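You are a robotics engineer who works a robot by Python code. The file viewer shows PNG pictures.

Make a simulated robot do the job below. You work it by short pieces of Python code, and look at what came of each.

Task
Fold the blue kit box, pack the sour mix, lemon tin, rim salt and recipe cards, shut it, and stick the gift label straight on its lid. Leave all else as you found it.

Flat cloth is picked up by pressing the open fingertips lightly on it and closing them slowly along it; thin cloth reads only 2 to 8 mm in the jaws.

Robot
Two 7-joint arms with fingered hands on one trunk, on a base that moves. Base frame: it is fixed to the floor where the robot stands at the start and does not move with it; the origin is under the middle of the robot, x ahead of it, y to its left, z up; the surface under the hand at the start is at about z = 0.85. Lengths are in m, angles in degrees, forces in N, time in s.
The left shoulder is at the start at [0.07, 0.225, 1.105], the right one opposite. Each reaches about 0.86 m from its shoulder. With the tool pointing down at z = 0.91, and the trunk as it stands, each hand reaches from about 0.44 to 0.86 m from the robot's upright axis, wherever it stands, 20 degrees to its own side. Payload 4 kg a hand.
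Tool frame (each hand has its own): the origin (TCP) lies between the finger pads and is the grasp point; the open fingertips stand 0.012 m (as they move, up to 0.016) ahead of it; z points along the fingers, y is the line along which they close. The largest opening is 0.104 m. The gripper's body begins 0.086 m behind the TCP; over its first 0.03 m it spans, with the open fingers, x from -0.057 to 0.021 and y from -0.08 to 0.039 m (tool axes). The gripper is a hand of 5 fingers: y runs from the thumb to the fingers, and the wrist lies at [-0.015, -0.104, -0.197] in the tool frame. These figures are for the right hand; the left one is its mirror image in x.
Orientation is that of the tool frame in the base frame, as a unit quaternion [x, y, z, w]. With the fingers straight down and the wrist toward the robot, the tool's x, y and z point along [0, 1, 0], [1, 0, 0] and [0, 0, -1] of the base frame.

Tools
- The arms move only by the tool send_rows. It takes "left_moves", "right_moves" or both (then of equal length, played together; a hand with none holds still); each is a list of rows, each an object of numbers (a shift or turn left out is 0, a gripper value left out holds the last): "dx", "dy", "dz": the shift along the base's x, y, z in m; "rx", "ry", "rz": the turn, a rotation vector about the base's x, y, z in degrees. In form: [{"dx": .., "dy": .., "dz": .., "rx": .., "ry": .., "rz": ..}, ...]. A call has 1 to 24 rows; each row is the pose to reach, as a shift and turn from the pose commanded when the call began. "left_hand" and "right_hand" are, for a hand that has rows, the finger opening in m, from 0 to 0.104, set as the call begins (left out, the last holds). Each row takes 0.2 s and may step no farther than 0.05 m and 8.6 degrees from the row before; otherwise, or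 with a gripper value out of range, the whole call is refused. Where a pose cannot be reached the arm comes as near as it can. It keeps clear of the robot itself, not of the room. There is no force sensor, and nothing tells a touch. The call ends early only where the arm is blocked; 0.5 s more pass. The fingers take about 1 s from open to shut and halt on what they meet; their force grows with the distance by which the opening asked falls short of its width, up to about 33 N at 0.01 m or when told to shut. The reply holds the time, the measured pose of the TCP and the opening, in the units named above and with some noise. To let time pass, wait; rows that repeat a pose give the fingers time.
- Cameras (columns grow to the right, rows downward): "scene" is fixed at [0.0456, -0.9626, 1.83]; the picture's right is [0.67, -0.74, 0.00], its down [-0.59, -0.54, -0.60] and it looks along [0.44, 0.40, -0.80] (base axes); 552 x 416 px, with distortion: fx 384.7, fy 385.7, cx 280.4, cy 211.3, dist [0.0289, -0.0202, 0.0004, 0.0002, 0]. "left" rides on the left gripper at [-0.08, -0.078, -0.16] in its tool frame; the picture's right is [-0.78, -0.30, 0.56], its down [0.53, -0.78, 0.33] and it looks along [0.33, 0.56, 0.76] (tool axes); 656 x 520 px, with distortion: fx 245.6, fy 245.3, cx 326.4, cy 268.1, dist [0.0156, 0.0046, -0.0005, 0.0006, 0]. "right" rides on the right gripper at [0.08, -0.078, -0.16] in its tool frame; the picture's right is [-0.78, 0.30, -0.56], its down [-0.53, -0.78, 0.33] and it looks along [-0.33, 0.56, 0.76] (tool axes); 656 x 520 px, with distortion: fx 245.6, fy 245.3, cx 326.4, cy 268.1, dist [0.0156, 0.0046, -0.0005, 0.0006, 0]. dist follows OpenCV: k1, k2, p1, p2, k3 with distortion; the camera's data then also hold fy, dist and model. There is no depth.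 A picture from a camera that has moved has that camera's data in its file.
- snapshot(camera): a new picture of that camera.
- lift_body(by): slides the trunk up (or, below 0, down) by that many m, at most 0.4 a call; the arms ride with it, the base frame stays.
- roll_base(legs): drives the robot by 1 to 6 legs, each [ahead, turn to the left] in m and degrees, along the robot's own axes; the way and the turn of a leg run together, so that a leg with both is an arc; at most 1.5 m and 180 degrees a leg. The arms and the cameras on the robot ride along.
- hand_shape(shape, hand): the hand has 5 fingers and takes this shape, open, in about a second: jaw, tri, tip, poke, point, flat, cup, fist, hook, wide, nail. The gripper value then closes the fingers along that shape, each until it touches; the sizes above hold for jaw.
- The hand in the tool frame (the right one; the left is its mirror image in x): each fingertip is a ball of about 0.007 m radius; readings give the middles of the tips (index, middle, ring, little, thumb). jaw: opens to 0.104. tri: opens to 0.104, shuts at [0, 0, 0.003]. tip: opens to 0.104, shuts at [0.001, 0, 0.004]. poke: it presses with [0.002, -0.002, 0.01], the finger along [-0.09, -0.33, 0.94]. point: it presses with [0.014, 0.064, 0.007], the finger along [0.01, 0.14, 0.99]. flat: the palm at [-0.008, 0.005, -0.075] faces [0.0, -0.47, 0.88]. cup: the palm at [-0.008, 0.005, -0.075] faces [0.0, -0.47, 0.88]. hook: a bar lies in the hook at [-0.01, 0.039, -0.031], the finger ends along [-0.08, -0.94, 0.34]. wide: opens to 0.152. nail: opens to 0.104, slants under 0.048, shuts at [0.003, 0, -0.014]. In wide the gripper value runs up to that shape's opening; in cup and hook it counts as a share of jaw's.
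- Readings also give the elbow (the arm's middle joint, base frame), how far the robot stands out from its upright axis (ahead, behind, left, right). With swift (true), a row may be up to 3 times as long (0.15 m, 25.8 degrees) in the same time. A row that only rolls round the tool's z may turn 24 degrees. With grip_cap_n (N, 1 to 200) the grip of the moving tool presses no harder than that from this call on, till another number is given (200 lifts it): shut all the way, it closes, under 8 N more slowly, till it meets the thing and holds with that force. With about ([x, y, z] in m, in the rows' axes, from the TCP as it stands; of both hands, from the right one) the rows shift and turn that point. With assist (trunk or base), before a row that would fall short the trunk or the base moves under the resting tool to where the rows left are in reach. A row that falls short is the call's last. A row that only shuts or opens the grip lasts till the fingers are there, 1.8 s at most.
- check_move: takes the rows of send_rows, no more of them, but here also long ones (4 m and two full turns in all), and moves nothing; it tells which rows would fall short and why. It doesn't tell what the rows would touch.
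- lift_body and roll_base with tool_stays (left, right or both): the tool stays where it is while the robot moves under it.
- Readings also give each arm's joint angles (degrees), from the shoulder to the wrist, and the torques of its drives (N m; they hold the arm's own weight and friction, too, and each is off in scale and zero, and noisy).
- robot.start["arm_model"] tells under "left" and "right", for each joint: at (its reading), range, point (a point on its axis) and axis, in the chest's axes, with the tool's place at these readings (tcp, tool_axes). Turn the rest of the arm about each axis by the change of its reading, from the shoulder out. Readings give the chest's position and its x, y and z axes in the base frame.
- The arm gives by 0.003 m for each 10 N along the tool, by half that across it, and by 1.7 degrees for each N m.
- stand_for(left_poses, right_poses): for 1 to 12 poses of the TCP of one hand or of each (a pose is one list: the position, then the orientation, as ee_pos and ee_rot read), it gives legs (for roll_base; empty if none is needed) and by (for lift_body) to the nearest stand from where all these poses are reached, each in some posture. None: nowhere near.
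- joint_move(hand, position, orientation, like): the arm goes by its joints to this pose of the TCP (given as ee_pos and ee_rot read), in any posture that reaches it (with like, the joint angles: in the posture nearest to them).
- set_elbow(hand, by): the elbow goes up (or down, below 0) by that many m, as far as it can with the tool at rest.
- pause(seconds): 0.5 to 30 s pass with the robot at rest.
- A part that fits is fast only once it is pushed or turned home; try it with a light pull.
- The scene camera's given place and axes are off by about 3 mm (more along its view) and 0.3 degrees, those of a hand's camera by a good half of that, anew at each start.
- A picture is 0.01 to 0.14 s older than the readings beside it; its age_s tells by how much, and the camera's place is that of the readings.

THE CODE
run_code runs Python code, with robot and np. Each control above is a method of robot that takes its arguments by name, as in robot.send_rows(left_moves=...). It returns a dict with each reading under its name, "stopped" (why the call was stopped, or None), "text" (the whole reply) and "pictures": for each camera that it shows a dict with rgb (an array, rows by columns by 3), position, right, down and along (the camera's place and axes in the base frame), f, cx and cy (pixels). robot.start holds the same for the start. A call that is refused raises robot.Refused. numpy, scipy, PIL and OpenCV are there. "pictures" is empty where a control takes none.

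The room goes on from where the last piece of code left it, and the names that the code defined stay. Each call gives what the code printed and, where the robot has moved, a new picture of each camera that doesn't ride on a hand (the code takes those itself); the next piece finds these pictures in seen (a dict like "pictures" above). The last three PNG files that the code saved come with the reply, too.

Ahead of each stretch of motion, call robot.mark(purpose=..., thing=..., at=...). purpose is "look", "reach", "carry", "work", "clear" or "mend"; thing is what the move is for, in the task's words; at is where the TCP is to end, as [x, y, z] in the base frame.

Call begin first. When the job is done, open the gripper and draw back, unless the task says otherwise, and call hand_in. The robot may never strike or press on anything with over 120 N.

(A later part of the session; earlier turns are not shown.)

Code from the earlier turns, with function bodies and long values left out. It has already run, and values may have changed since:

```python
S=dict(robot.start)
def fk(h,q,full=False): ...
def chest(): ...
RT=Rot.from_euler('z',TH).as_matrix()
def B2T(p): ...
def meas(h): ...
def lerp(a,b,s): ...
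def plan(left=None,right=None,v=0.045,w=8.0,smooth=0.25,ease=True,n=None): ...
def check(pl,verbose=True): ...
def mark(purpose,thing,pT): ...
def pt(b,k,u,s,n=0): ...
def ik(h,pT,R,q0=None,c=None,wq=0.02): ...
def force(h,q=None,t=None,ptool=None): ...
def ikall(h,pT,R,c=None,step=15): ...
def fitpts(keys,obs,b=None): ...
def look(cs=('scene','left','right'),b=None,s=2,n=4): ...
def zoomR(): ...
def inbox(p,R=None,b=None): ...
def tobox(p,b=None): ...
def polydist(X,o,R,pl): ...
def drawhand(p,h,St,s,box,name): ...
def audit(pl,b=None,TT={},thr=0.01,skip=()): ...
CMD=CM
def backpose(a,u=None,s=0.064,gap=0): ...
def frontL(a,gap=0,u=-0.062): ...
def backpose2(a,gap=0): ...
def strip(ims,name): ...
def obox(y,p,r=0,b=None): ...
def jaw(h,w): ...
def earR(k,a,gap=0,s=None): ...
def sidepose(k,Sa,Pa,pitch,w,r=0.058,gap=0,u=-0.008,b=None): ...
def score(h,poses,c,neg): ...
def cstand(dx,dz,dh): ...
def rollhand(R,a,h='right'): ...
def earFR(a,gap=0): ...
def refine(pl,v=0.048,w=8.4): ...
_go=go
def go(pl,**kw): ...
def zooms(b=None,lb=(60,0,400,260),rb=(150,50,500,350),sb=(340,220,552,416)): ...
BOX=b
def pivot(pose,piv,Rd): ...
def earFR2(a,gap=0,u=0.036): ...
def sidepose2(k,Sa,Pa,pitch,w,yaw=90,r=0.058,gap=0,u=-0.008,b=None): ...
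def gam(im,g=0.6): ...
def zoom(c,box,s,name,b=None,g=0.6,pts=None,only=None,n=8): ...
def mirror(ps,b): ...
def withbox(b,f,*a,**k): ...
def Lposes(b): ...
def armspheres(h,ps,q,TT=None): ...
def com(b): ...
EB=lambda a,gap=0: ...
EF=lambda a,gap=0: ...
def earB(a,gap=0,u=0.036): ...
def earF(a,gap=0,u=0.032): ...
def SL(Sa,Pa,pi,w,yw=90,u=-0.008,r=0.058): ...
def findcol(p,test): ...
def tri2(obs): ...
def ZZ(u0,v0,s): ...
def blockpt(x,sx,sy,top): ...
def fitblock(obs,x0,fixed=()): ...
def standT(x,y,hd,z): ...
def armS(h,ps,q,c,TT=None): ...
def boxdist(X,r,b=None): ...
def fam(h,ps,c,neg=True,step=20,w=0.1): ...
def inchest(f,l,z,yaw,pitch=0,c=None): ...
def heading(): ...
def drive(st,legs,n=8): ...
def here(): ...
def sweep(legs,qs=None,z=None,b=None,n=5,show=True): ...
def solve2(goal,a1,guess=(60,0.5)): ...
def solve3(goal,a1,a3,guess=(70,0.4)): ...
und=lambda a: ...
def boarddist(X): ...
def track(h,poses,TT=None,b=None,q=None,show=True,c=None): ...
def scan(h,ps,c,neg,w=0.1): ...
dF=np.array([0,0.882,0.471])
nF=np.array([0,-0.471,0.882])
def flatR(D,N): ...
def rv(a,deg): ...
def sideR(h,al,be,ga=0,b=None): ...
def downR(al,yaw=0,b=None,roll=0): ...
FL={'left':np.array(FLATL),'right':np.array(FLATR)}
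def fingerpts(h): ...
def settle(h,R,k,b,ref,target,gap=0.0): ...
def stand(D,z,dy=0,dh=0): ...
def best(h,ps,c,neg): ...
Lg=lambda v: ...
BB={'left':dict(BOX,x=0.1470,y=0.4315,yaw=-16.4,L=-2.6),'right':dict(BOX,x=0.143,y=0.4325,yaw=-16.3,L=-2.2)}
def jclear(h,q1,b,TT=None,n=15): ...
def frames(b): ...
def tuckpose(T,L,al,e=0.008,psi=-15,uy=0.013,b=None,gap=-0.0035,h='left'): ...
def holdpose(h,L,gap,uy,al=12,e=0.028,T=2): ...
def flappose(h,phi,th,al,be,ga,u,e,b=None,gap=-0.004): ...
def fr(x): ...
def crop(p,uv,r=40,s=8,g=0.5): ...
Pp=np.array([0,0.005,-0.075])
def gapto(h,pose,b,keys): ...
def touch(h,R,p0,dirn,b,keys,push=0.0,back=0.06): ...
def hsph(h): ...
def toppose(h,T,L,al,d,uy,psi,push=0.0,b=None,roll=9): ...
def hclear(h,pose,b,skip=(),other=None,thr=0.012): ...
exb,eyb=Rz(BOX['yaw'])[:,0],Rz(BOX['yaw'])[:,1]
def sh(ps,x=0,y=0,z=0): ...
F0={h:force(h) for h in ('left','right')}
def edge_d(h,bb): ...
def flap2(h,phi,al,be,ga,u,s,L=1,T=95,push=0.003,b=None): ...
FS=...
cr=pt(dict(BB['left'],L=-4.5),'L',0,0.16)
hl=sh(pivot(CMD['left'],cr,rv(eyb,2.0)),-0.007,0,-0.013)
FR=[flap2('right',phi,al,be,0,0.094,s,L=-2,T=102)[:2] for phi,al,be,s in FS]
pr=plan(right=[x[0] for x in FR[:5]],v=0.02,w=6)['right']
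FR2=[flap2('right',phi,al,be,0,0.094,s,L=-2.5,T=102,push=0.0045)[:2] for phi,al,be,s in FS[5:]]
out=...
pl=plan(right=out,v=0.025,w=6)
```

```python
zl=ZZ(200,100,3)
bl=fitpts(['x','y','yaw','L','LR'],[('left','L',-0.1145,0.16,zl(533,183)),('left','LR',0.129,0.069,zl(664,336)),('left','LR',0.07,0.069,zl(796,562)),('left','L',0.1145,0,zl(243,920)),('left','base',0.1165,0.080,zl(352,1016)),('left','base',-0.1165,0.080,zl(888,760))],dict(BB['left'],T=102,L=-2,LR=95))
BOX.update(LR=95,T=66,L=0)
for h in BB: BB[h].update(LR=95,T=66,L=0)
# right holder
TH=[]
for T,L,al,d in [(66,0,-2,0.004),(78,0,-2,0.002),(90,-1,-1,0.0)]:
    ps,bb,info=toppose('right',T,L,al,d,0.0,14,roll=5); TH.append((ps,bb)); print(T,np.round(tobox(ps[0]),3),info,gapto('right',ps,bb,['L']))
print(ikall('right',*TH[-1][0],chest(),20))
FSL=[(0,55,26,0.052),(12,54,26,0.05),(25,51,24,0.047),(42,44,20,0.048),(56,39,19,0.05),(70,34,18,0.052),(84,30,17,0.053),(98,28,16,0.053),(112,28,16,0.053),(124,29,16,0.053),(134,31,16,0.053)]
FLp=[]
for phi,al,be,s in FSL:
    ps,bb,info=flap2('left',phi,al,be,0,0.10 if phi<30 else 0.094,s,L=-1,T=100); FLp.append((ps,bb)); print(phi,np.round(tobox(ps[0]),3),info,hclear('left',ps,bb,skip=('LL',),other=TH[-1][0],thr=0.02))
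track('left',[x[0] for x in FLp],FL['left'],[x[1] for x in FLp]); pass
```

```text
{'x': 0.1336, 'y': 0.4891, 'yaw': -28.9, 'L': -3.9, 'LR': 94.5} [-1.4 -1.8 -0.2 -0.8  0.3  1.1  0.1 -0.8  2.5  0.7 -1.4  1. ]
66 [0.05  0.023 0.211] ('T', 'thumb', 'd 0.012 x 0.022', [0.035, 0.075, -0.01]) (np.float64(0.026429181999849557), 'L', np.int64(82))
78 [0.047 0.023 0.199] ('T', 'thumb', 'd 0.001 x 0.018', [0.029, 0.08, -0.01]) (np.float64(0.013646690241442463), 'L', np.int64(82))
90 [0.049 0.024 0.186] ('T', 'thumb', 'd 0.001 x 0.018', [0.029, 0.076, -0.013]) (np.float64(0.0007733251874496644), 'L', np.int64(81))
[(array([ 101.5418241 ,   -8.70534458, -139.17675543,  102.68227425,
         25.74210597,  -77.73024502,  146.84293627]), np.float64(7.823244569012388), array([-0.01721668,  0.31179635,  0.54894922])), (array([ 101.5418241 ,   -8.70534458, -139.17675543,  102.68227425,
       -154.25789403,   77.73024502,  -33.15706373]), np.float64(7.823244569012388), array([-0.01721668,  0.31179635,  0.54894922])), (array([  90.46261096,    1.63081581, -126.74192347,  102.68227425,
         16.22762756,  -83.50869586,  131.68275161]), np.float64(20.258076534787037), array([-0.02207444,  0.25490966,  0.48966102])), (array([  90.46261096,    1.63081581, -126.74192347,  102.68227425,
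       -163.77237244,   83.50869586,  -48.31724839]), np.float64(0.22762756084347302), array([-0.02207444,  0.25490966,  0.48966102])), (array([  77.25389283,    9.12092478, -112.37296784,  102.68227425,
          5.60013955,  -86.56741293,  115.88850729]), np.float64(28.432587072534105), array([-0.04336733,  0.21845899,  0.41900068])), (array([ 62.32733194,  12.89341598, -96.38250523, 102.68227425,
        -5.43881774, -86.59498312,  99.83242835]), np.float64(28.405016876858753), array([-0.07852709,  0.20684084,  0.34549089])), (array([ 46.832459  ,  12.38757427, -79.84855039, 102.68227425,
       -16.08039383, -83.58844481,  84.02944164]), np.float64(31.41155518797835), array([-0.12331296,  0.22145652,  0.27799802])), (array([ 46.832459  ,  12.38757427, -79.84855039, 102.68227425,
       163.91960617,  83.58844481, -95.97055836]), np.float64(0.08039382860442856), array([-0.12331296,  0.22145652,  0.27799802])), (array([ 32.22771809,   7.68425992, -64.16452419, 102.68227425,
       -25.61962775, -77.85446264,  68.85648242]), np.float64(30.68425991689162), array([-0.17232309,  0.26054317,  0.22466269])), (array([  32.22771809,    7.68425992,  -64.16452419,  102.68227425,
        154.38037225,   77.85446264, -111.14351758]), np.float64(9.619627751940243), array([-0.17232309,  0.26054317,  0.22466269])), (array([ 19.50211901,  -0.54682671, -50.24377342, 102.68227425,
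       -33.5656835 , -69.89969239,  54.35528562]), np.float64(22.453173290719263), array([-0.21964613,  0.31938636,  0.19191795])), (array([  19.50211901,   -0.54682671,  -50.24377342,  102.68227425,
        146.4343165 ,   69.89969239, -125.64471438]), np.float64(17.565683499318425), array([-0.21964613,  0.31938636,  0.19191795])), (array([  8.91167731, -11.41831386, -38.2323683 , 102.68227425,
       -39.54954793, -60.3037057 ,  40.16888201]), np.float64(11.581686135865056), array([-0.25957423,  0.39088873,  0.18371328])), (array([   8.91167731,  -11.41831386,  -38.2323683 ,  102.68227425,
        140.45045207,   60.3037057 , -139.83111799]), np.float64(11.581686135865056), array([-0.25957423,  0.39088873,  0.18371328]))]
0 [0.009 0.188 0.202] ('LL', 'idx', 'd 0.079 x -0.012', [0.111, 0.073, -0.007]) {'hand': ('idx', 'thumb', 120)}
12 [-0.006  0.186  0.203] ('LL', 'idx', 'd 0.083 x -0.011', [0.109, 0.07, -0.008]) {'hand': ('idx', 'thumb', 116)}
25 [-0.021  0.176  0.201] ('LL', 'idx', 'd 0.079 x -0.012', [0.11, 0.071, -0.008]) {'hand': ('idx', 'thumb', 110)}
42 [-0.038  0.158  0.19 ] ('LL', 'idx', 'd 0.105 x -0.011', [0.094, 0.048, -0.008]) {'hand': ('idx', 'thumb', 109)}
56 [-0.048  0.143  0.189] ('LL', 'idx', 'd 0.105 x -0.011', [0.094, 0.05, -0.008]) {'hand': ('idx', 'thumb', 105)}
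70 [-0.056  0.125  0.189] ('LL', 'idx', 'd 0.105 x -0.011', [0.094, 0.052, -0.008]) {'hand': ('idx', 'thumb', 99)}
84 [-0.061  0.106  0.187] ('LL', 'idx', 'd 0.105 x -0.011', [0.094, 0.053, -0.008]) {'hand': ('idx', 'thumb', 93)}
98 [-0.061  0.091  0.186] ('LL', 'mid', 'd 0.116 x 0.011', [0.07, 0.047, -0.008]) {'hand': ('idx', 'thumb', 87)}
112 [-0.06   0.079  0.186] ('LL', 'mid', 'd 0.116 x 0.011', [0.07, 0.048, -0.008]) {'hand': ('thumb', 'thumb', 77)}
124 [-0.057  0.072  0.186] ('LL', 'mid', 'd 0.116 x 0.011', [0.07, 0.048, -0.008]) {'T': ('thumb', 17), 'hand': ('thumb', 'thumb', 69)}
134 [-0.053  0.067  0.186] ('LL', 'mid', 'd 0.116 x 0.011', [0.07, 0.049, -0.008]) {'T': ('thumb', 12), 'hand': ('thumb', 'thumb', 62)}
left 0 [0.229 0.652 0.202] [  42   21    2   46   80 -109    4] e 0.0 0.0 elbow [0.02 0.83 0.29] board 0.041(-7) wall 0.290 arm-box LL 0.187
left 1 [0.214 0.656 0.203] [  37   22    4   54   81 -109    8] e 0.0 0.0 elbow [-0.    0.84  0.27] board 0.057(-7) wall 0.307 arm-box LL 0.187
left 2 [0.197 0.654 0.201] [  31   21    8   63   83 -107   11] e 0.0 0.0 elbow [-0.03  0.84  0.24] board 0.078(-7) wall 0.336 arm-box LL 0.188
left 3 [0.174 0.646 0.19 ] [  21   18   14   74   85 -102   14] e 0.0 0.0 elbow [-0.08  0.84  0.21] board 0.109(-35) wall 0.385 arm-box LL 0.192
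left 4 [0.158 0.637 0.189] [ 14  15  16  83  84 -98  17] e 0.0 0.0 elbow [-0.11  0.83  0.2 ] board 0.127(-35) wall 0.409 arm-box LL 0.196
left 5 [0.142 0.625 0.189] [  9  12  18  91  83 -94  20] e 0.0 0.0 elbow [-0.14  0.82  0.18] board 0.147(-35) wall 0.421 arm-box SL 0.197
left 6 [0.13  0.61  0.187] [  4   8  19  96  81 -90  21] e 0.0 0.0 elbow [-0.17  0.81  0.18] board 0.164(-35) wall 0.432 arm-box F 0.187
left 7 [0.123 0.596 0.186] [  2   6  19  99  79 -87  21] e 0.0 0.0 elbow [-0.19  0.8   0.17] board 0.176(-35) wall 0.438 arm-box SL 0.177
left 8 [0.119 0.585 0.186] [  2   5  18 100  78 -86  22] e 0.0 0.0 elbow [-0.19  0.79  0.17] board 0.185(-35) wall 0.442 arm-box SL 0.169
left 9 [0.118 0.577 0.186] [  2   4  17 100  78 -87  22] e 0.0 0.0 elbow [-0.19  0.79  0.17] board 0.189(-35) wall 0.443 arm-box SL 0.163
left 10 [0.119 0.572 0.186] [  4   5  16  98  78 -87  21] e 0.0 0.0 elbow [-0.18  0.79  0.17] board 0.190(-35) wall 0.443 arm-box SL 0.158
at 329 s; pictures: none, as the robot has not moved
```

```python
def best(h,ps,c=None,neg=True):
    o=[(int(m),np.round(q).astype(int).tolist(),np.round(el,2).tolist()) for q,m,el in ikall(h,*ps,c or chest(),20) if (q[5]<0)==neg]
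    return sorted(o)[-1] if o else None
TH=[]
for T,L,al,d in [(66,0,-2,0.010),(78,0,-2,0.008),(90,-1,-1,0.006)]:
    ps,bb,info=toppose('right',T,L,al,d,-0.005,24,roll=5); TH.append((ps,bb)); print(T,np.round(tobox(ps[0]),3),info,gapto('right',ps,bb,['L']),best('right',ps))
print(np.round(tobox(TH[-1][0][0]+FL['right']@TH[-1][0][1].T),3))
FSL=[(0,44,22,0.052),(12,44,22,0.05),(25,43,21,0.047),(42,40,20,0.048),(56,35,19,0.05),(70,30,18,0.052),(84,27,17,0.053),(98,26,16,0.053),(112,26,16,0.053),(124,27,16,0.053),(134,29,16,0.053)]
FLp=[]
for phi,al,be,s in FSL:
    ps,bb,info=flap2('left',phi,al,be,0,0.098 if phi<30 else 0.094,s,L=-1,T=100); FLp.append((ps,bb)); print(phi,info,best('left',ps))
def lidpose(h,L,al,d,uy,psi,push=0.0,T=66,roll=5,b=None):
    bb=dict(b or BB[h]); bb.update(T=T,L=L); R0_=downR(al,0,bb); R=rv(R0_@nF,-psi)@R0_; R=rv(R@dF,-roll if h=='left' else roll)@R
    ref=Pp+dF*d+np.array([-0.012 if h=='right' else 0.012,0,0])
    ps,info=touch(h,R,pt(bb,'L',uy,0.16)-R@ref,R0_@nF,bb,['L'],push); return ps,bb,info
for L,al in [(0,22),(20,24),(40,26),(62,28),(90,0)]:
    ps,bb,info=lidpose('right',L,al,-0.04,-0.04,24); print(L,np.round(tobox(ps[0]),3),info,best('right',ps),hclear('right',ps,bb,skip=('L',)))
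```

```text
66 [0.04  0.019 0.21 ] ('T', 'thumb', 'd 0.027 x 0.028', [0.038, 0.075, -0.009]) (np.float64(0.024877158301613484), 'L', np.int64(83)) (33, [66, 19, -97, 110, -4, -79, 96], [-0.09, 0.17, 0.37])
78 [0.037 0.019 0.196] ('T', 'thumb', 'd 0.023 x 0.026', [0.036, 0.074, -0.01]) (np.float64(0.011139161217154914), 'L', np.int64(83)) (35, [64, 19, -98, 109, -6, -78, 96], [-0.09, 0.18, 0.36])
90 [0.039 0.02  0.186] ('T', 'lit', 'd 0.066 x -0.053', [-0.018, -0.002, -0.008]) (np.float64(1.2236131354693286e-06), 'L', np.int64(82)) (36, [63, 18, -98, 107, -6, -77, 97], [-0.09, 0.18, 0.35])
[[ 0.102  0.055  0.254]
 [ 0.121  0.04   0.253]
 [ 0.122  0.016  0.251]
 [ 0.107 -0.015  0.245]
 [ 0.05   0.063  0.257]]
0 ('LL', 'idx', 'd 0.076 x -0.012', [0.109, 0.075, -0.007]) (36, [36, 40, -33, 61, 120, -78, 7], [-0.01, 0.92, 0.3])
12 ('LL', 'idx', 'd 0.079 x -0.012', [0.107, 0.072, -0.008]) (37, [32, 42, -30, 65, 120, -78, 8], [-0.03, 0.93, 0.29])
25 ('LL', 'idx', 'd 0.079 x -0.012', [0.107, 0.071, -0.008]) (39, [27, 43, -27, 71, 120, -75, 9], [-0.05, 0.94, 0.29])
42 ('LL', 'idx', 'd 0.105 x -0.011', [0.094, 0.048, -0.008]) (44, [19, 44, -22, 79, 119, -70, 11], [-0.08, 0.96, 0.27])
56 ('LL', 'idx', 'd 0.105 x -0.011', [0.094, 0.05, -0.008]) (46, [12, 44, -18, 87, 117, -63, 14], [-0.11, 0.97, 0.27])
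70 ('LL', 'idx', 'd 0.105 x -0.011', [0.094, 0.052, -0.008]) (49, [5, 43, -14, 95, 114, -55, 17], [-0.13, 0.97, 0.26])
84 ('LL', 'idx', 'd 0.105 x -0.011', [0.094, 0.053, -0.008]) (45, [1, 42, -14, 99, 112, -50, 19], [-0.15, 0.97, 0.25])
98 ('LL', 'mid', 'd 0.116 x 0.011', [0.07, 0.047, -0.008]) (43, [-1, 41, -14, 101, 111, -47, 19], [-0.16, 0.97, 0.25])
112 ('LL', 'mid', 'd 0.116 x 0.011', [0.07, 0.048, -0.008]) (42, [0, 40, -15, 102, 109, -46, 20], [-0.16, 0.96, 0.24])
124 ('LL', 'mid', 'd 0.116 x 0.011', [0.07, 0.048, -0.008]) (42, [1, 39, -17, 101, 108, -46, 21], [-0.15, 0.96, 0.24])
134 ('LL', 'mid', 'd 0.116 x 0.011', [0.07, 0.049, -0.008]) (44, [3, 39, -18, 100, 109, -48, 20], [-0.14, 0.96, 0.24])
0 [0.121 0.004 0.167] ('L', 'thumb', 'd -0.032 x 0.006', [-0.02, 0.174, -0.005]) (44, [73, 21, -95, 89, 32, -53, 85], [-0.08, 0.16, 0.41]) {'T': ('wrist', -5)}
20 [0.063 0.004 0.157] ('L', 'thumb', 'd -0.032 x 0.006', [-0.02, 0.171, -0.01]) (45, [71, 23, -96, 98, 28, -59, 92], [-0.09, 0.15, 0.39]) {'T': ('thumb', 0)}
40 [0.012 0.004 0.13 ] ('L', 'thumb', 'd -0.032 x 0.006', [-0.02, 0.166, -0.013]) (39, [66, 22, -97, 104, 23, -64, 97], [-0.09, 0.16, 0.37]) {'T': ('thumb', 0)}
62 [-0.029  0.004  0.085] ('L', 'lit', 'd 0.080 x -0.055', [-0.03, 0.034, -0.008]) (39, [60, 21, -99, 104, 17, -64, 101], [-0.11, 0.17, 0.34]) {'T': ('thumb', 3)}
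90 [-0.018  0.004  0.031] ('L', 'lit', 'd 0.080 x -0.055', [-0.03, 0.034, -0.008]) (40, [28, 17, -83, 94, -36, -62, 92], [-0.21, 0.22, 0.22]) {'F': ('wrist', 7), 'T': ('thumb', 3)}
at 329 s; pictures: none, as the robot has not moved
```

```python
cl=CMD['left']; c=CMD['right']; print(np.round(tobox(cl[0]),3),np.round(tobox(c[0]),3))
f0=FLp[0][0]; preL=sh(f0,0.008,0.014); preH=sh(TH[0][0],0,0,0.016)
def bp(x,y,z,R): return (inbox([x,y,z]),R)
print(np.round(tobox(preL[0]),3),np.round(tobox(preH[0]),3))
wL=[sh(cl,0,0,0.035),sh(cl,-0.002,0.012,0.07),bp(0.04,0.07,0.25,lerp(cl,f0,0.2)[1]),bp(0.028,0.17,0.255,lerp(cl,f0,0.55)[1]),bp(0.022,0.215,0.228,lerp(cl,f0,0.88)[1]),preL]
wR=[sh(c,-0.01,-0.012,0.012),bp(-0.08,-0.15,0.235,lerp(c,preH,0.3)[1]),bp(-0.055,-0.115,0.255,lerp(c,preH,0.65)[1]),bp(-0.005,-0.05,0.248,lerp(c,preH,0.9)[1]),bp(0.03,0.005,0.236,preH[1]),preH]
pl=plan(left=wL,right=wR,v=0.04,w=7.5)
print(len(pl['left'])); print(check(pl,False)['text'][:600])
for i in range(len(pl['left'])):
    bb=dict(BOX,T=66 if i>2 else 90)
    print(i,hclear('right',pl['right'][i],bb,other=pl['left'][i],thr=0.015),hclear('left',pl['left'][i],bb,thr=0.015))
track('left',pl['left'][::2],FL['left'],BOX); track('right',pl['right'][::2],FL['right'],BOX); pass
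```

```text
[ 0.047 -0.023  0.159] [-0.065 -0.124  0.19 ]
[0.019 0.185 0.195] [0.04  0.019 0.226]
15
right hand would fall short: row 9, 10, 11, 12, 13, 14, 15 (row 9: joint 3, 4, 5 at its end (1 is at the shoulder); short by 0.016 m and 7.0 degrees; another posture of the arm reaches the last pose; with assist the robot looks for a place from which the rows are in reach)
left fingertips at the last pose, as now bent (base frame): [[0.742, -0.538, 1.029], [0.742, -0.54, 1.004], [0.738, -0.524, 0.987], [0.73, -0.493, 0.976], [0.735, -0.508, 1.072]]
right fingertips at the last pose, as now bent (base frame): [[0.659, -0.641, 1.142], [0.667, -0.663, 1.144], [0.655, -0.685, 1.143], [0.627, -0.70
0 {'hand': ('idx', 'thumb', 105)} {'L': ('lit', -6), 'T': ('thumb', -7)}
1 {'hand': ('idx', 'thumb', 125)} {}
2 {'hand': ('idx', 'thumb', 160)} {}
3 {'hand': ('idx', 'thumb', 191)} {}
4 {'hand': ('idx', 'thumb', 216)} {}
5 {'hand': ('idx', 'thumb', 236)} {}
6 {'hand': ('idx', 'thumb', 251)} {}
7 {'hand': ('idx', 'thumb', 261)} {}
8 {'hand': ('idx', 'thumb', 265)} {}
9 {'hand': ('idx', 'thumb', 262)} {}
10 {'hand': ('idx', 'thumb', 250)} {}
11 {'hand': ('idx', 'thumb', 229)} {}
12 {'hand': ('idx', 'thumb', 198)} {}
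13 {'hand': ('idx', 'thumb', 169)} {}
14 {'hand': ('thumb', 'thumb', 155)} {'LL': ('idx', 14)}
left 0 [0.167 0.446 0.178] [ 30  29 -59 115  -5 -56  58] e 0.0 0.0 elbow [-0.04  0.87  0.25] board 0.320(-45) wall 0.409 arm-box T 0.111
left 1 [0.182 0.483 0.236] [ 36  38 -53 121  14 -58  56] e 0.0 0.0 elbow [-0.02  0.91  0.29] board 0.290(-45) wall 0.389 arm-box T 0.130
left 2 [0.206 0.54  0.249] [ 39  50 -48 116  44 -47  49] e 0.0 0.0 elbow [-0.02  0.96  0.33] board 0.222(-45) wall 0.355 arm-box T 0.146
left 3 [0.223 0.587 0.253] [ 37  55 -41 106  76 -45  30] e 0.0 0.0 elbow [-0.03  0.99  0.35] board 0.165(-47) wall 0.333 arm-box T 0.179
left 4 [0.237 0.625 0.25 ] [ 35  53 -34  93  98 -55  15] e 0.0 0.0 elbow [-0.03  0.98  0.34] board 0.119(-48) wall 0.319 arm-box T 0.216
left 5 [0.246 0.651 0.239] [ 37  49 -31  78 110 -67   8] e 0.0 0.0 elbow [-0.02  0.96  0.33] board 0.084(-35) wall 0.313 arm-box LL 0.223
left 6 [0.247 0.66  0.218] [ 39  43 -31  62 117 -78   6] e 0.0 0.0 elbow [-0.01  0.93  0.32] board 0.060(-35) wall 0.318 arm-box LL 0.217
left 7 [0.236 0.644 0.195] [ 39  38 -32  55 119 -81   5] e 0.0 0.0 elbow [-0.    0.91  0.3 ] board 0.059(-7) wall 0.321 arm-box LL 0.194
right 0 [0.01  0.401 0.201] [ 35  64 -88 128 126  29  19] e 0.0 0.0 elbow [-0.33  0.03  0.36] board 0.483(-60) wall 0.568 arm-box SR 0.227
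right 1 [0.001 0.394 0.222] [ 45  67 -95 136 143  35  -6] e 0.0 0.0 elbow [-0.32  0.02  0.4 ] board 0.505(-60) wall 0.575 arm-box LR 0.258
right 2 [0.004 0.394 0.236] [  54   66 -100  141  156   44  -27] e 0.0 0.0 elbow [-0.3   0.02  0.41] board 0.511(-60) wall 0.570 arm-box T 0.258
right 3 [0.019 0.401 0.246] [  72   58 -114  144  164   58  -37] e 0.0 0.0 elbow [-0.24  0.03  0.43] board 0.498(-68) wall 0.556 arm-box T 0.245
right 4 [0.044 0.414 0.252] [ 104   33 -145  142  164   75  -18] e 3.5 3.2 elbow [-0.12  0.1   0.55] board 0.470(-68) wall 0.531 arm-box T 0.225
right 5 [0.086 0.435 0.25 ] [   2    6  -36  135  164   71 -141] e 3.4 3.4 elbow [-0.32  0.3   0.17] board 0.422(-68) wall 0.490 arm-box T 0.192
right 6 [0.147 0.468 0.24 ] [  12    1  -41  121  160   69 -146] e 0.0 0.0 elbow [-0.26  0.32  0.18] board 0.351(-68) wall 0.431 arm-box T 0.140
right 7 [0.18  0.486 0.226] [  16   -2  -42  112  157   66 -145] e 0.0 0.0 elbow [-0.24  0.33  0.19] board 0.311(-36) wall 0.398 arm-box T 0.115
at 329 s; pictures: scene
```

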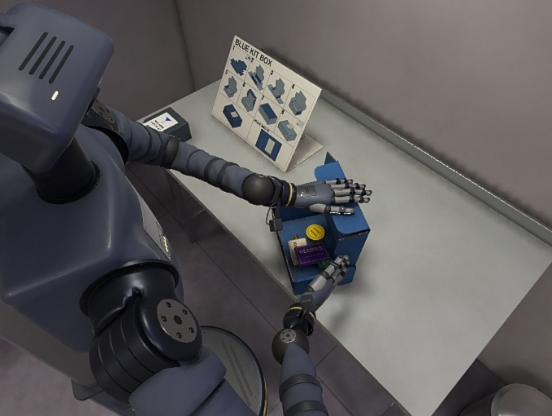

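```python
def fkT(h,q,c=None):
    c=c or chest(); p,R=fk(h,np.asarray(q,float)); return (B2T(c[0]+c[1]@p),RT.T@c[1]@R)
q0=np.array(S['right_joint angles']); qE=ik('right',*preH,q0=[66,19,-97,110,-4,-79,96])[0]; print(np.round(qE))
e0=CMD['right'][0]-fkT('right',q0)[0]
from scipy.interpolate import CubicSpline
def qroute(mid,n=14,tm=0.42):
    cs=CubicSpline([0,tm,1],np.array([q0,mid,qE],float)); ts=np.linspace(0,1,n+1)[1:]
    ps=[fkT('right',cs(t)) for t in ts]; return [(p+e0*(1-t),R) for (p,R),t in zip(ps,ts)]
res=[]
for mid in [(50,48,-88,128,65,-15,55),(52,45,-90,130,60,-25,60),(48,50,-85,130,75,-10,45),(55,42,-92,128,50,-30,65),(50,45,-85,132,70,-25,50)]:
    ps=qroute(mid); bb=dict(BOX,T=66)
    g=min(min(gapto('right',x,bb,['T','L','LR','SR','PR'])[0] for x in ps[:-2]),1)
    t=check(refine({'right':ps}),False)['text']; print(mid,'gap %.3f'%g,len(refine({'right':ps})['right']),t[:150].split('\n')[0])
    print(np.round([tobox(x[0]+x[1]@FL['right'][1]) for x in ps[::2]],2).tolist())
```

```text
[ 67.  19. -96. 112.  -2. -80.  95.]
(50, 48, -88, 128, 65, -15, 55) gap 0.006 28 right hand would fall short: row 7, 8, 9, 10, 11, 12, 13, 14, 15, 16, 17, 18, 19 (row 7: the arm would meet the other arm; short by 0.015 m and 6.0 de
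[[0.01, -0.09, 0.2], [-0.06, -0.02, 0.25], [-0.1, 0.02, 0.25], [-0.11, 0.04, 0.22], [-0.06, 0.05, 0.2], [0.02, 0.05, 0.21], [0.09, 0.04, 0.26]]
(52, 45, -90, 130, 60, -25, 60) gap 0.004 28 right hand would fall short: row 5, 6, 7, 8, 9, 10, 11, 12, 13, 14, 15, 16, 17, 18, 19, 20, 21, 22, 23, 24 (row 5: the arm would meet the other arm; s
[[-0.01, -0.07, 0.2], [-0.1, 0.0, 0.25], [-0.15, 0.03, 0.23], [-0.13, 0.04, 0.2], [-0.06, 0.05, 0.19], [0.02, 0.05, 0.22], [0.09, 0.04, 0.27]]
(48, 50, -85, 130, 75, -10, 45) gap -0.001 28 right hand would fall short: row 8, 9, 10, 11, 12, 13, 14, 15, 16, 17, 18, 19, 20, 21, 22, 23, 24 (row 8: the arm would meet the other arm; short by 0
[[0.02, -0.1, 0.2], [-0.04, -0.03, 0.27], [-0.09, 0.01, 0.29], [-0.12, 0.04, 0.26], [-0.09, 0.05, 0.22], [-0.01, 0.06, 0.21], [0.09, 0.05, 0.25]]
(55, 42, -92, 128, 50, -30, 65) gap -0.003 25 right hand would fall short: row 6, 7, 8, 9, 10, 11, 12, 13, 14, 15, 16, 17, 18, 19, 20, 21, 22, 23, 24 (row 6: the arm would meet the other arm; shor
[[-0.01, -0.07, 0.21], [-0.11, 0.01, 0.24], [-0.14, 0.04, 0.21], [-0.09, 0.05, 0.19], [-0.02, 0.05, 0.21], [0.05, 0.05, 0.24], [0.1, 0.04, 0.28]]
(50, 45, -85, 132, 70, -25, 50) gap 0.011 28 right hand would fall short: row 5, 6, 7, 8, 9, 10, 11, 12, 13, 14, 15, 16, 17, 18, 19, 20, 21, 22, 23, 24 (row 5: the arm would meet the other arm; s
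[[-0.0, -0.07, 0.21], [-0.1, 0.01, 0.27], [-0.16, 0.04, 0.27], [-0.15, 0.05, 0.23], [-0.09, 0.06, 0.21], [0.0, 0.06, 0.22], [0.09, 0.05, 0.26]]
at 329 s; pictures: scene
```

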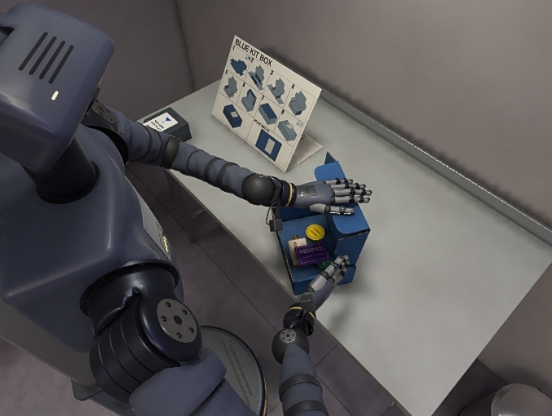

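```python
for q,m,el in sorted(ikall('right',*CMD['right'],chest(),24),key=lambda x:x[2][2]): print(np.round(q).astype(int),int(m),np.round(el,2))
ok=[]
for a1 in (38,48,58):
  for b1 in (5,18,30):
    for y1 in (-0.13,-0.17):
        R1=sideR('right',a1,b1,10,BOX); w1=bp(-0.085,y1,0.215,R1)
        wR=[w1,bp(-0.06,y1+0.03,0.25,lerp(w1,preH,0.5)[1]),bp(-0.005,-0.05,0.248,lerp(w1,preH,0.88)[1]),bp(0.03,0.005,0.236,preH[1]),preH]
        pl=plan(left=wL,right=wR,v=0.04,w=7.5); t=check(pl,False)['text'].split('\n')[0]
        print(a1,b1,y1,len(pl['right']),t[:110])
```

```text
[-23   1   2 125  61 -52  36] 19 [-0.45  0.36  0.19]
[ -23    1    2  125 -119   52 -144] 19 [-0.45  0.36  0.19]
[-20 -20  15 125  57 -71  24] 3 [-0.4   0.46  0.2 ]
[ -20  -20   15  125 -123   71 -156] 3 [-0.4   0.46  0.2 ]
[-21  21 -11 125  59 -33  53] 19 [-0.46  0.25  0.2 ]
[ -21   21  -11  125 -121   33 -127] 19 [-0.46  0.25  0.2 ]
[-13  41 -28 125  36 -16  88] 19 [-0.44  0.14  0.24]
[ -13   41  -28  125 -144   16  -92] 19 [-0.44  0.14  0.24]
[  7  56 -56 125 144  16  -7] 19 [-0.38  0.07  0.3 ]
[  46   60 -102  125  -59  -33 -152] 19 [-0.29  0.03  0.37]
[  46   60 -102  125  121   33   28] 19 [-0.29  0.03  0.37]
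[  78   50 -140  125  -61  -52 -135] 7 [-0.2   0.04  0.44]
[  78   50 -140  125  119   52   45] 7 [-0.2   0.04  0.44]
38 5 -0.13 15 right hand would fall short: row 10, 11, 12, 13, 14, 15 (row 10: joint 3, 5 at its end (1 is at the shoulder);
38 5 -0.17 15 right hand would fall short: row 10, 11, 12, 13, 14, 15 (row 10: joint 3, 5 at its end (1 is at the shoulder);
38 18 -0.13 15 right hand would fall short: row 8, 9, 10, 11, 12, 13, 14, 15 (row 8: joint 3, 5 at its end (1 is at the shoul
38 18 -0.17 15 right hand would fall short: row 9, 10, 11, 12, 13, 14, 15 (row 9: joint 3, 4, 5 at its end (1 is at the shoul
38 30 -0.13 15 right hand would fall short: row 6, 7, 8, 9, 10, 11, 12, 13, 14, 15 (row 6: joint 3, 5 at its end (1 is at the
38 30 -0.17 15 right hand would fall short: row 6, 7, 8, 9, 10, 11, 12, 13, 14, 15 (row 6: joint 3, 4, 5 at its end (1 is at 
48 5 -0.13 16 right hand would fall short: row 11, 12, 13, 14, 15, 16 (row 11: joint 3, 5 at its end (1 is at the shoulder);
48 5 -0.17 16 every row is in reach
48 18 -0.13 15 right hand would fall short: row 9, 10, 11, 12, 13, 14, 15 (row 9: joint 3, 5 at its end (1 is at the shoulder
48 18 -0.17 15 right hand would fall short: row 9, 10, 11, 12, 13, 14, 15 (row 9: joint 3, 5 at its end (1 is at the shoulder
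48 30 -0.13 16 right hand would fall short: row 7, 8, 9, 10, 11, 12, 13, 14, 15, 16 (row 7: joint 3, 5 at its end (1 is at th
48 30 -0.17 16 right hand would fall short: row 7, 8, 9, 10, 11, 12, 13, 14, 15, 16 (row 7: joint 3, 5 at its end (1 is at th
58 5 -0.13 17 every row is in reach
58 5 -0.17 17 every row is in reach
58 18 -0.13 16 right hand would fall short: row 10, 11, 12, 13, 14, 15, 16 (row 10: joint 3, 5 at its end (1 is at the should
58 18 -0.17 16 every row is in reach
58 30 -0.13 16 right hand would fall short: row 8, 9, 10, 11, 12, 13, 14, 15, 16 (row 8: joint 3, 5 at its end (1 is at the s
58 30 -0.17 16 right hand would fall short: row 7, 8, 9, 10, 11, 12, 13, 14, 15, 16 (row 7: joint 3, 5 at its end (1 is at th
at 329 s; pictures: scene
```

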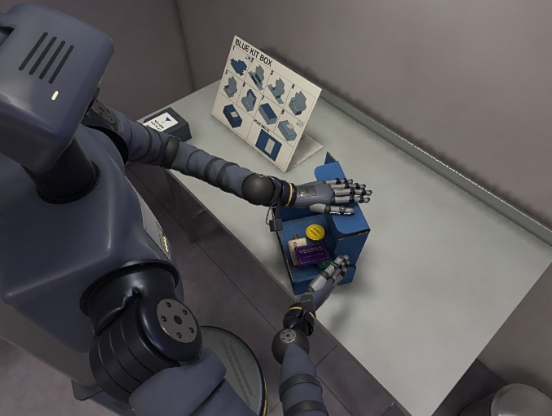

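```python
R1=sideR('right',53,7,10,BOX); w1=bp(-0.085,-0.17,0.215,R1)
wR=[w1,bp(-0.06,-0.14,0.25,lerp(w1,preH,0.5)[1]),bp(-0.005,-0.05,0.248,lerp(w1,preH,0.88)[1]),bp(0.03,0.005,0.236,preH[1]),preH]
pl=plan(left=wL,right=wR,v=0.04,w=7.5)
bad=False
for i in range(len(pl['left'])):
    bb=dict(BOX,T=66 if i>2 else 90); a=hclear('right',pl['right'][i],bb,other=pl['left'][i],thr=0.012)
    if len(a)>1 or a['hand'][2]<40: print(i,a); bad=True
ext={'left':pl['left']+[preL]*3,'right':pl['right']+[x[0] for x in TH]}
t=check(ext,False)['text'].split('\n')[0]; print(t)
if not bad and 'every row' in t:
    mark('reach','blue kit box (left flap)',preL[0])
    go(pl)
    look(b=dict(BOX,T=66,L=0))
    F0={h:force(h) for h in ('left','right')}; print(F0)
```

```text
8 {'T': ('mid', 12), 'hand': ('idx', 'thumb', 263)}
every row is in reach
at 329 s; pictures: scene
```

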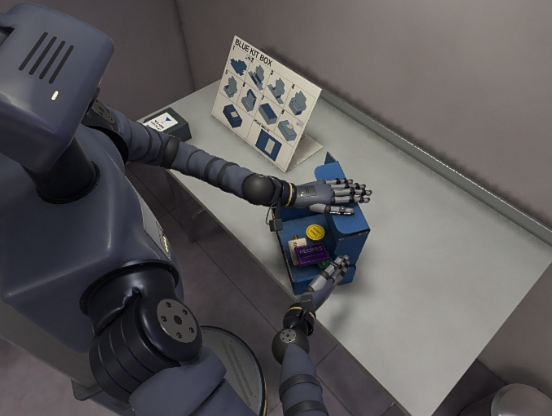

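```python
wR=[w1,bp(-0.066,-0.14,0.256,lerp(w1,preH,0.5)[1]),bp(-0.005,-0.05,0.252,lerp(w1,preH,0.88)[1]),bp(0.03,0.005,0.238,preH[1]),preH]
pl=plan(left=wL,right=wR,v=0.04,w=7.5)
print(min(gapto('right',x,dict(BOX,T=62),['T','L','LR'])[0] for x in pl['right'][2:]))
mark('reach','blue kit box (left flap)',preL[0])
go(pl)
look(b=dict(BOX,T=66,L=0))
F0={h:force(h) for h in ('left','right')}; print(F0)
```

```text
0.011831039662724096
left T [0.2353 0.6436 0.195 ] err mm [-1.2 -0.5  0.3] ang 0.3 w 0.0957 q [40.5, 42.4, -40.8, 57.5, 127.3, -76.9, 3.6] tq [14.02, 8.37, 4.21, 2.74, 1.13, 0.06, -0.13]
right T [0.1795 0.4867 0.2248] err mm [-0.6  0.8 -0.8] ang 0.4 w 0.0001 q [31.2, 11.4, -58.9, 112.3, -17.5, -73.4, 56.8] tq [10.82, -2.72, 3.84, 5.93, -0.88, 0.61, -0.02]
{'left': array([-0.7, -1.7,  0.3]), 'right': array([ 2.5,  0.9, -1.5])}
at 333 s; pictures: scene, scene.png, left.png, right.png
```

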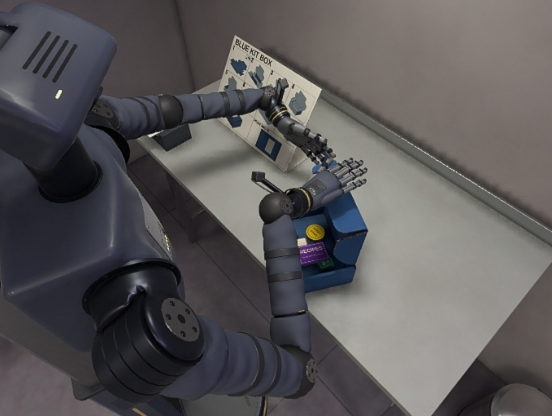

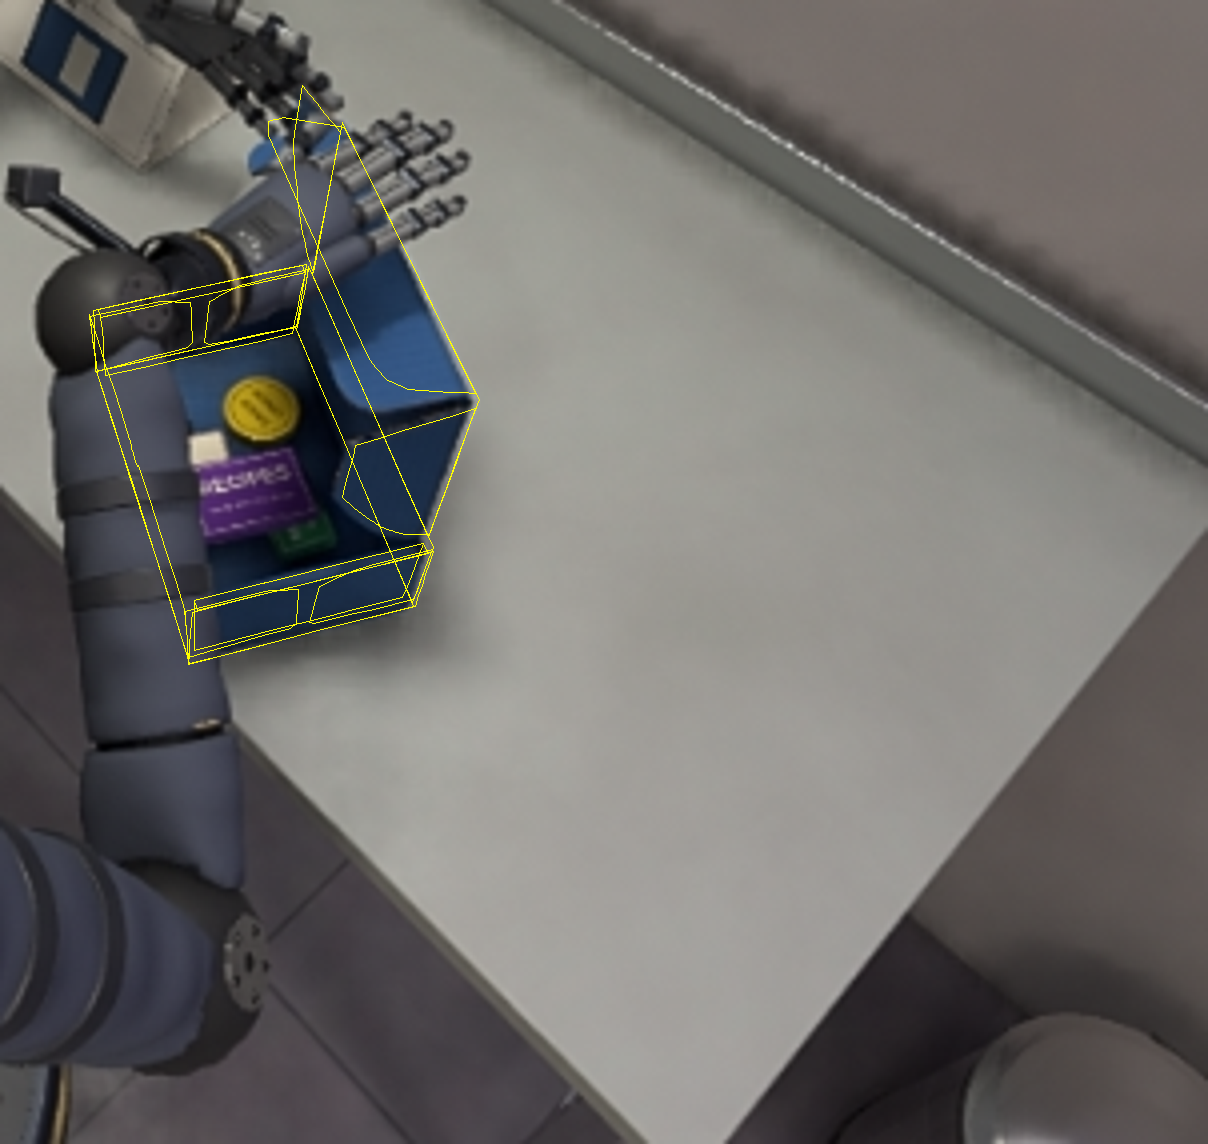

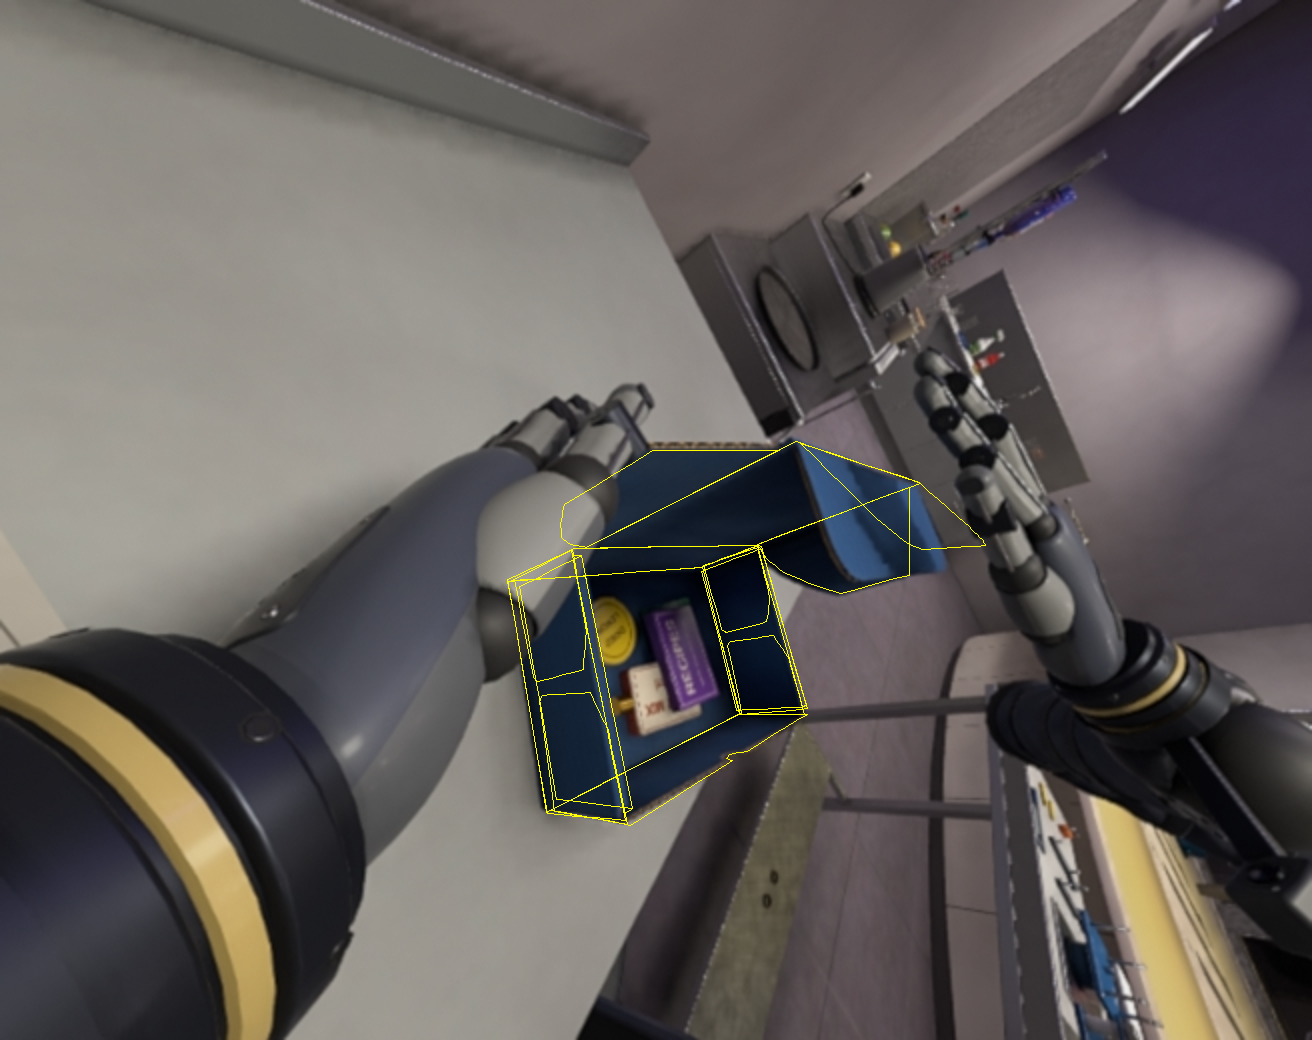

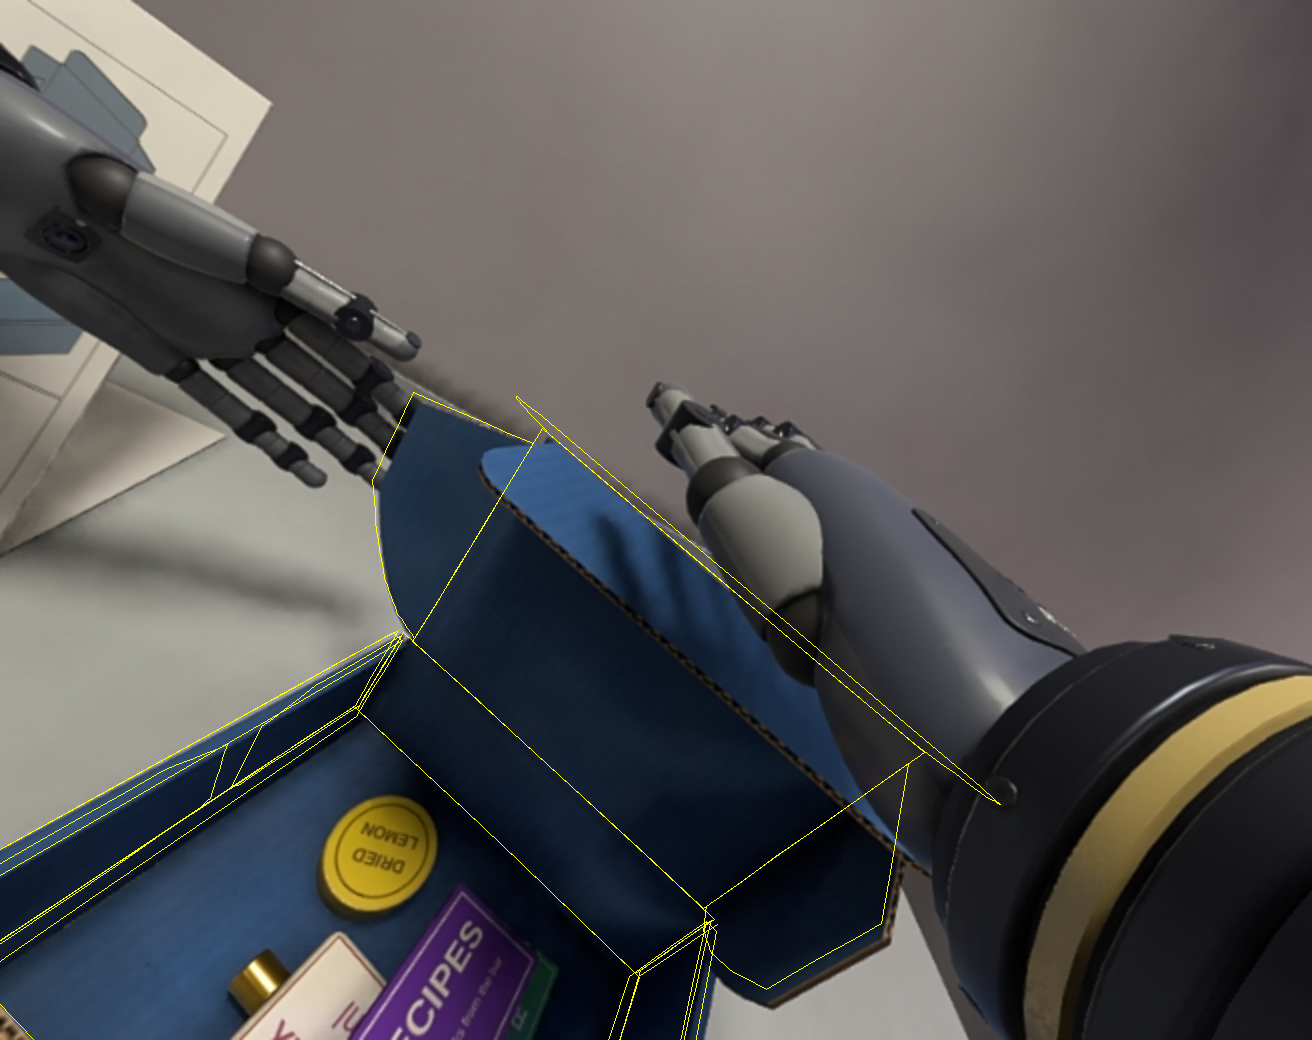

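```python
b=dict(BOX,T=92,L=1.5,LR=94)
zoom('left',(370,195,510,320),10,'left.png',b,only=('L','T','LR'))
zoom('right',(170,170,490,520),4,'right.png',b,only=('L','T','LR','LL'))
zoom('scene',(300,150,390,280),10,'scene.png',b,only=('L','T','LR'))
```

```text
at 333 s; pictures: left.png, right.png, scene.png
```

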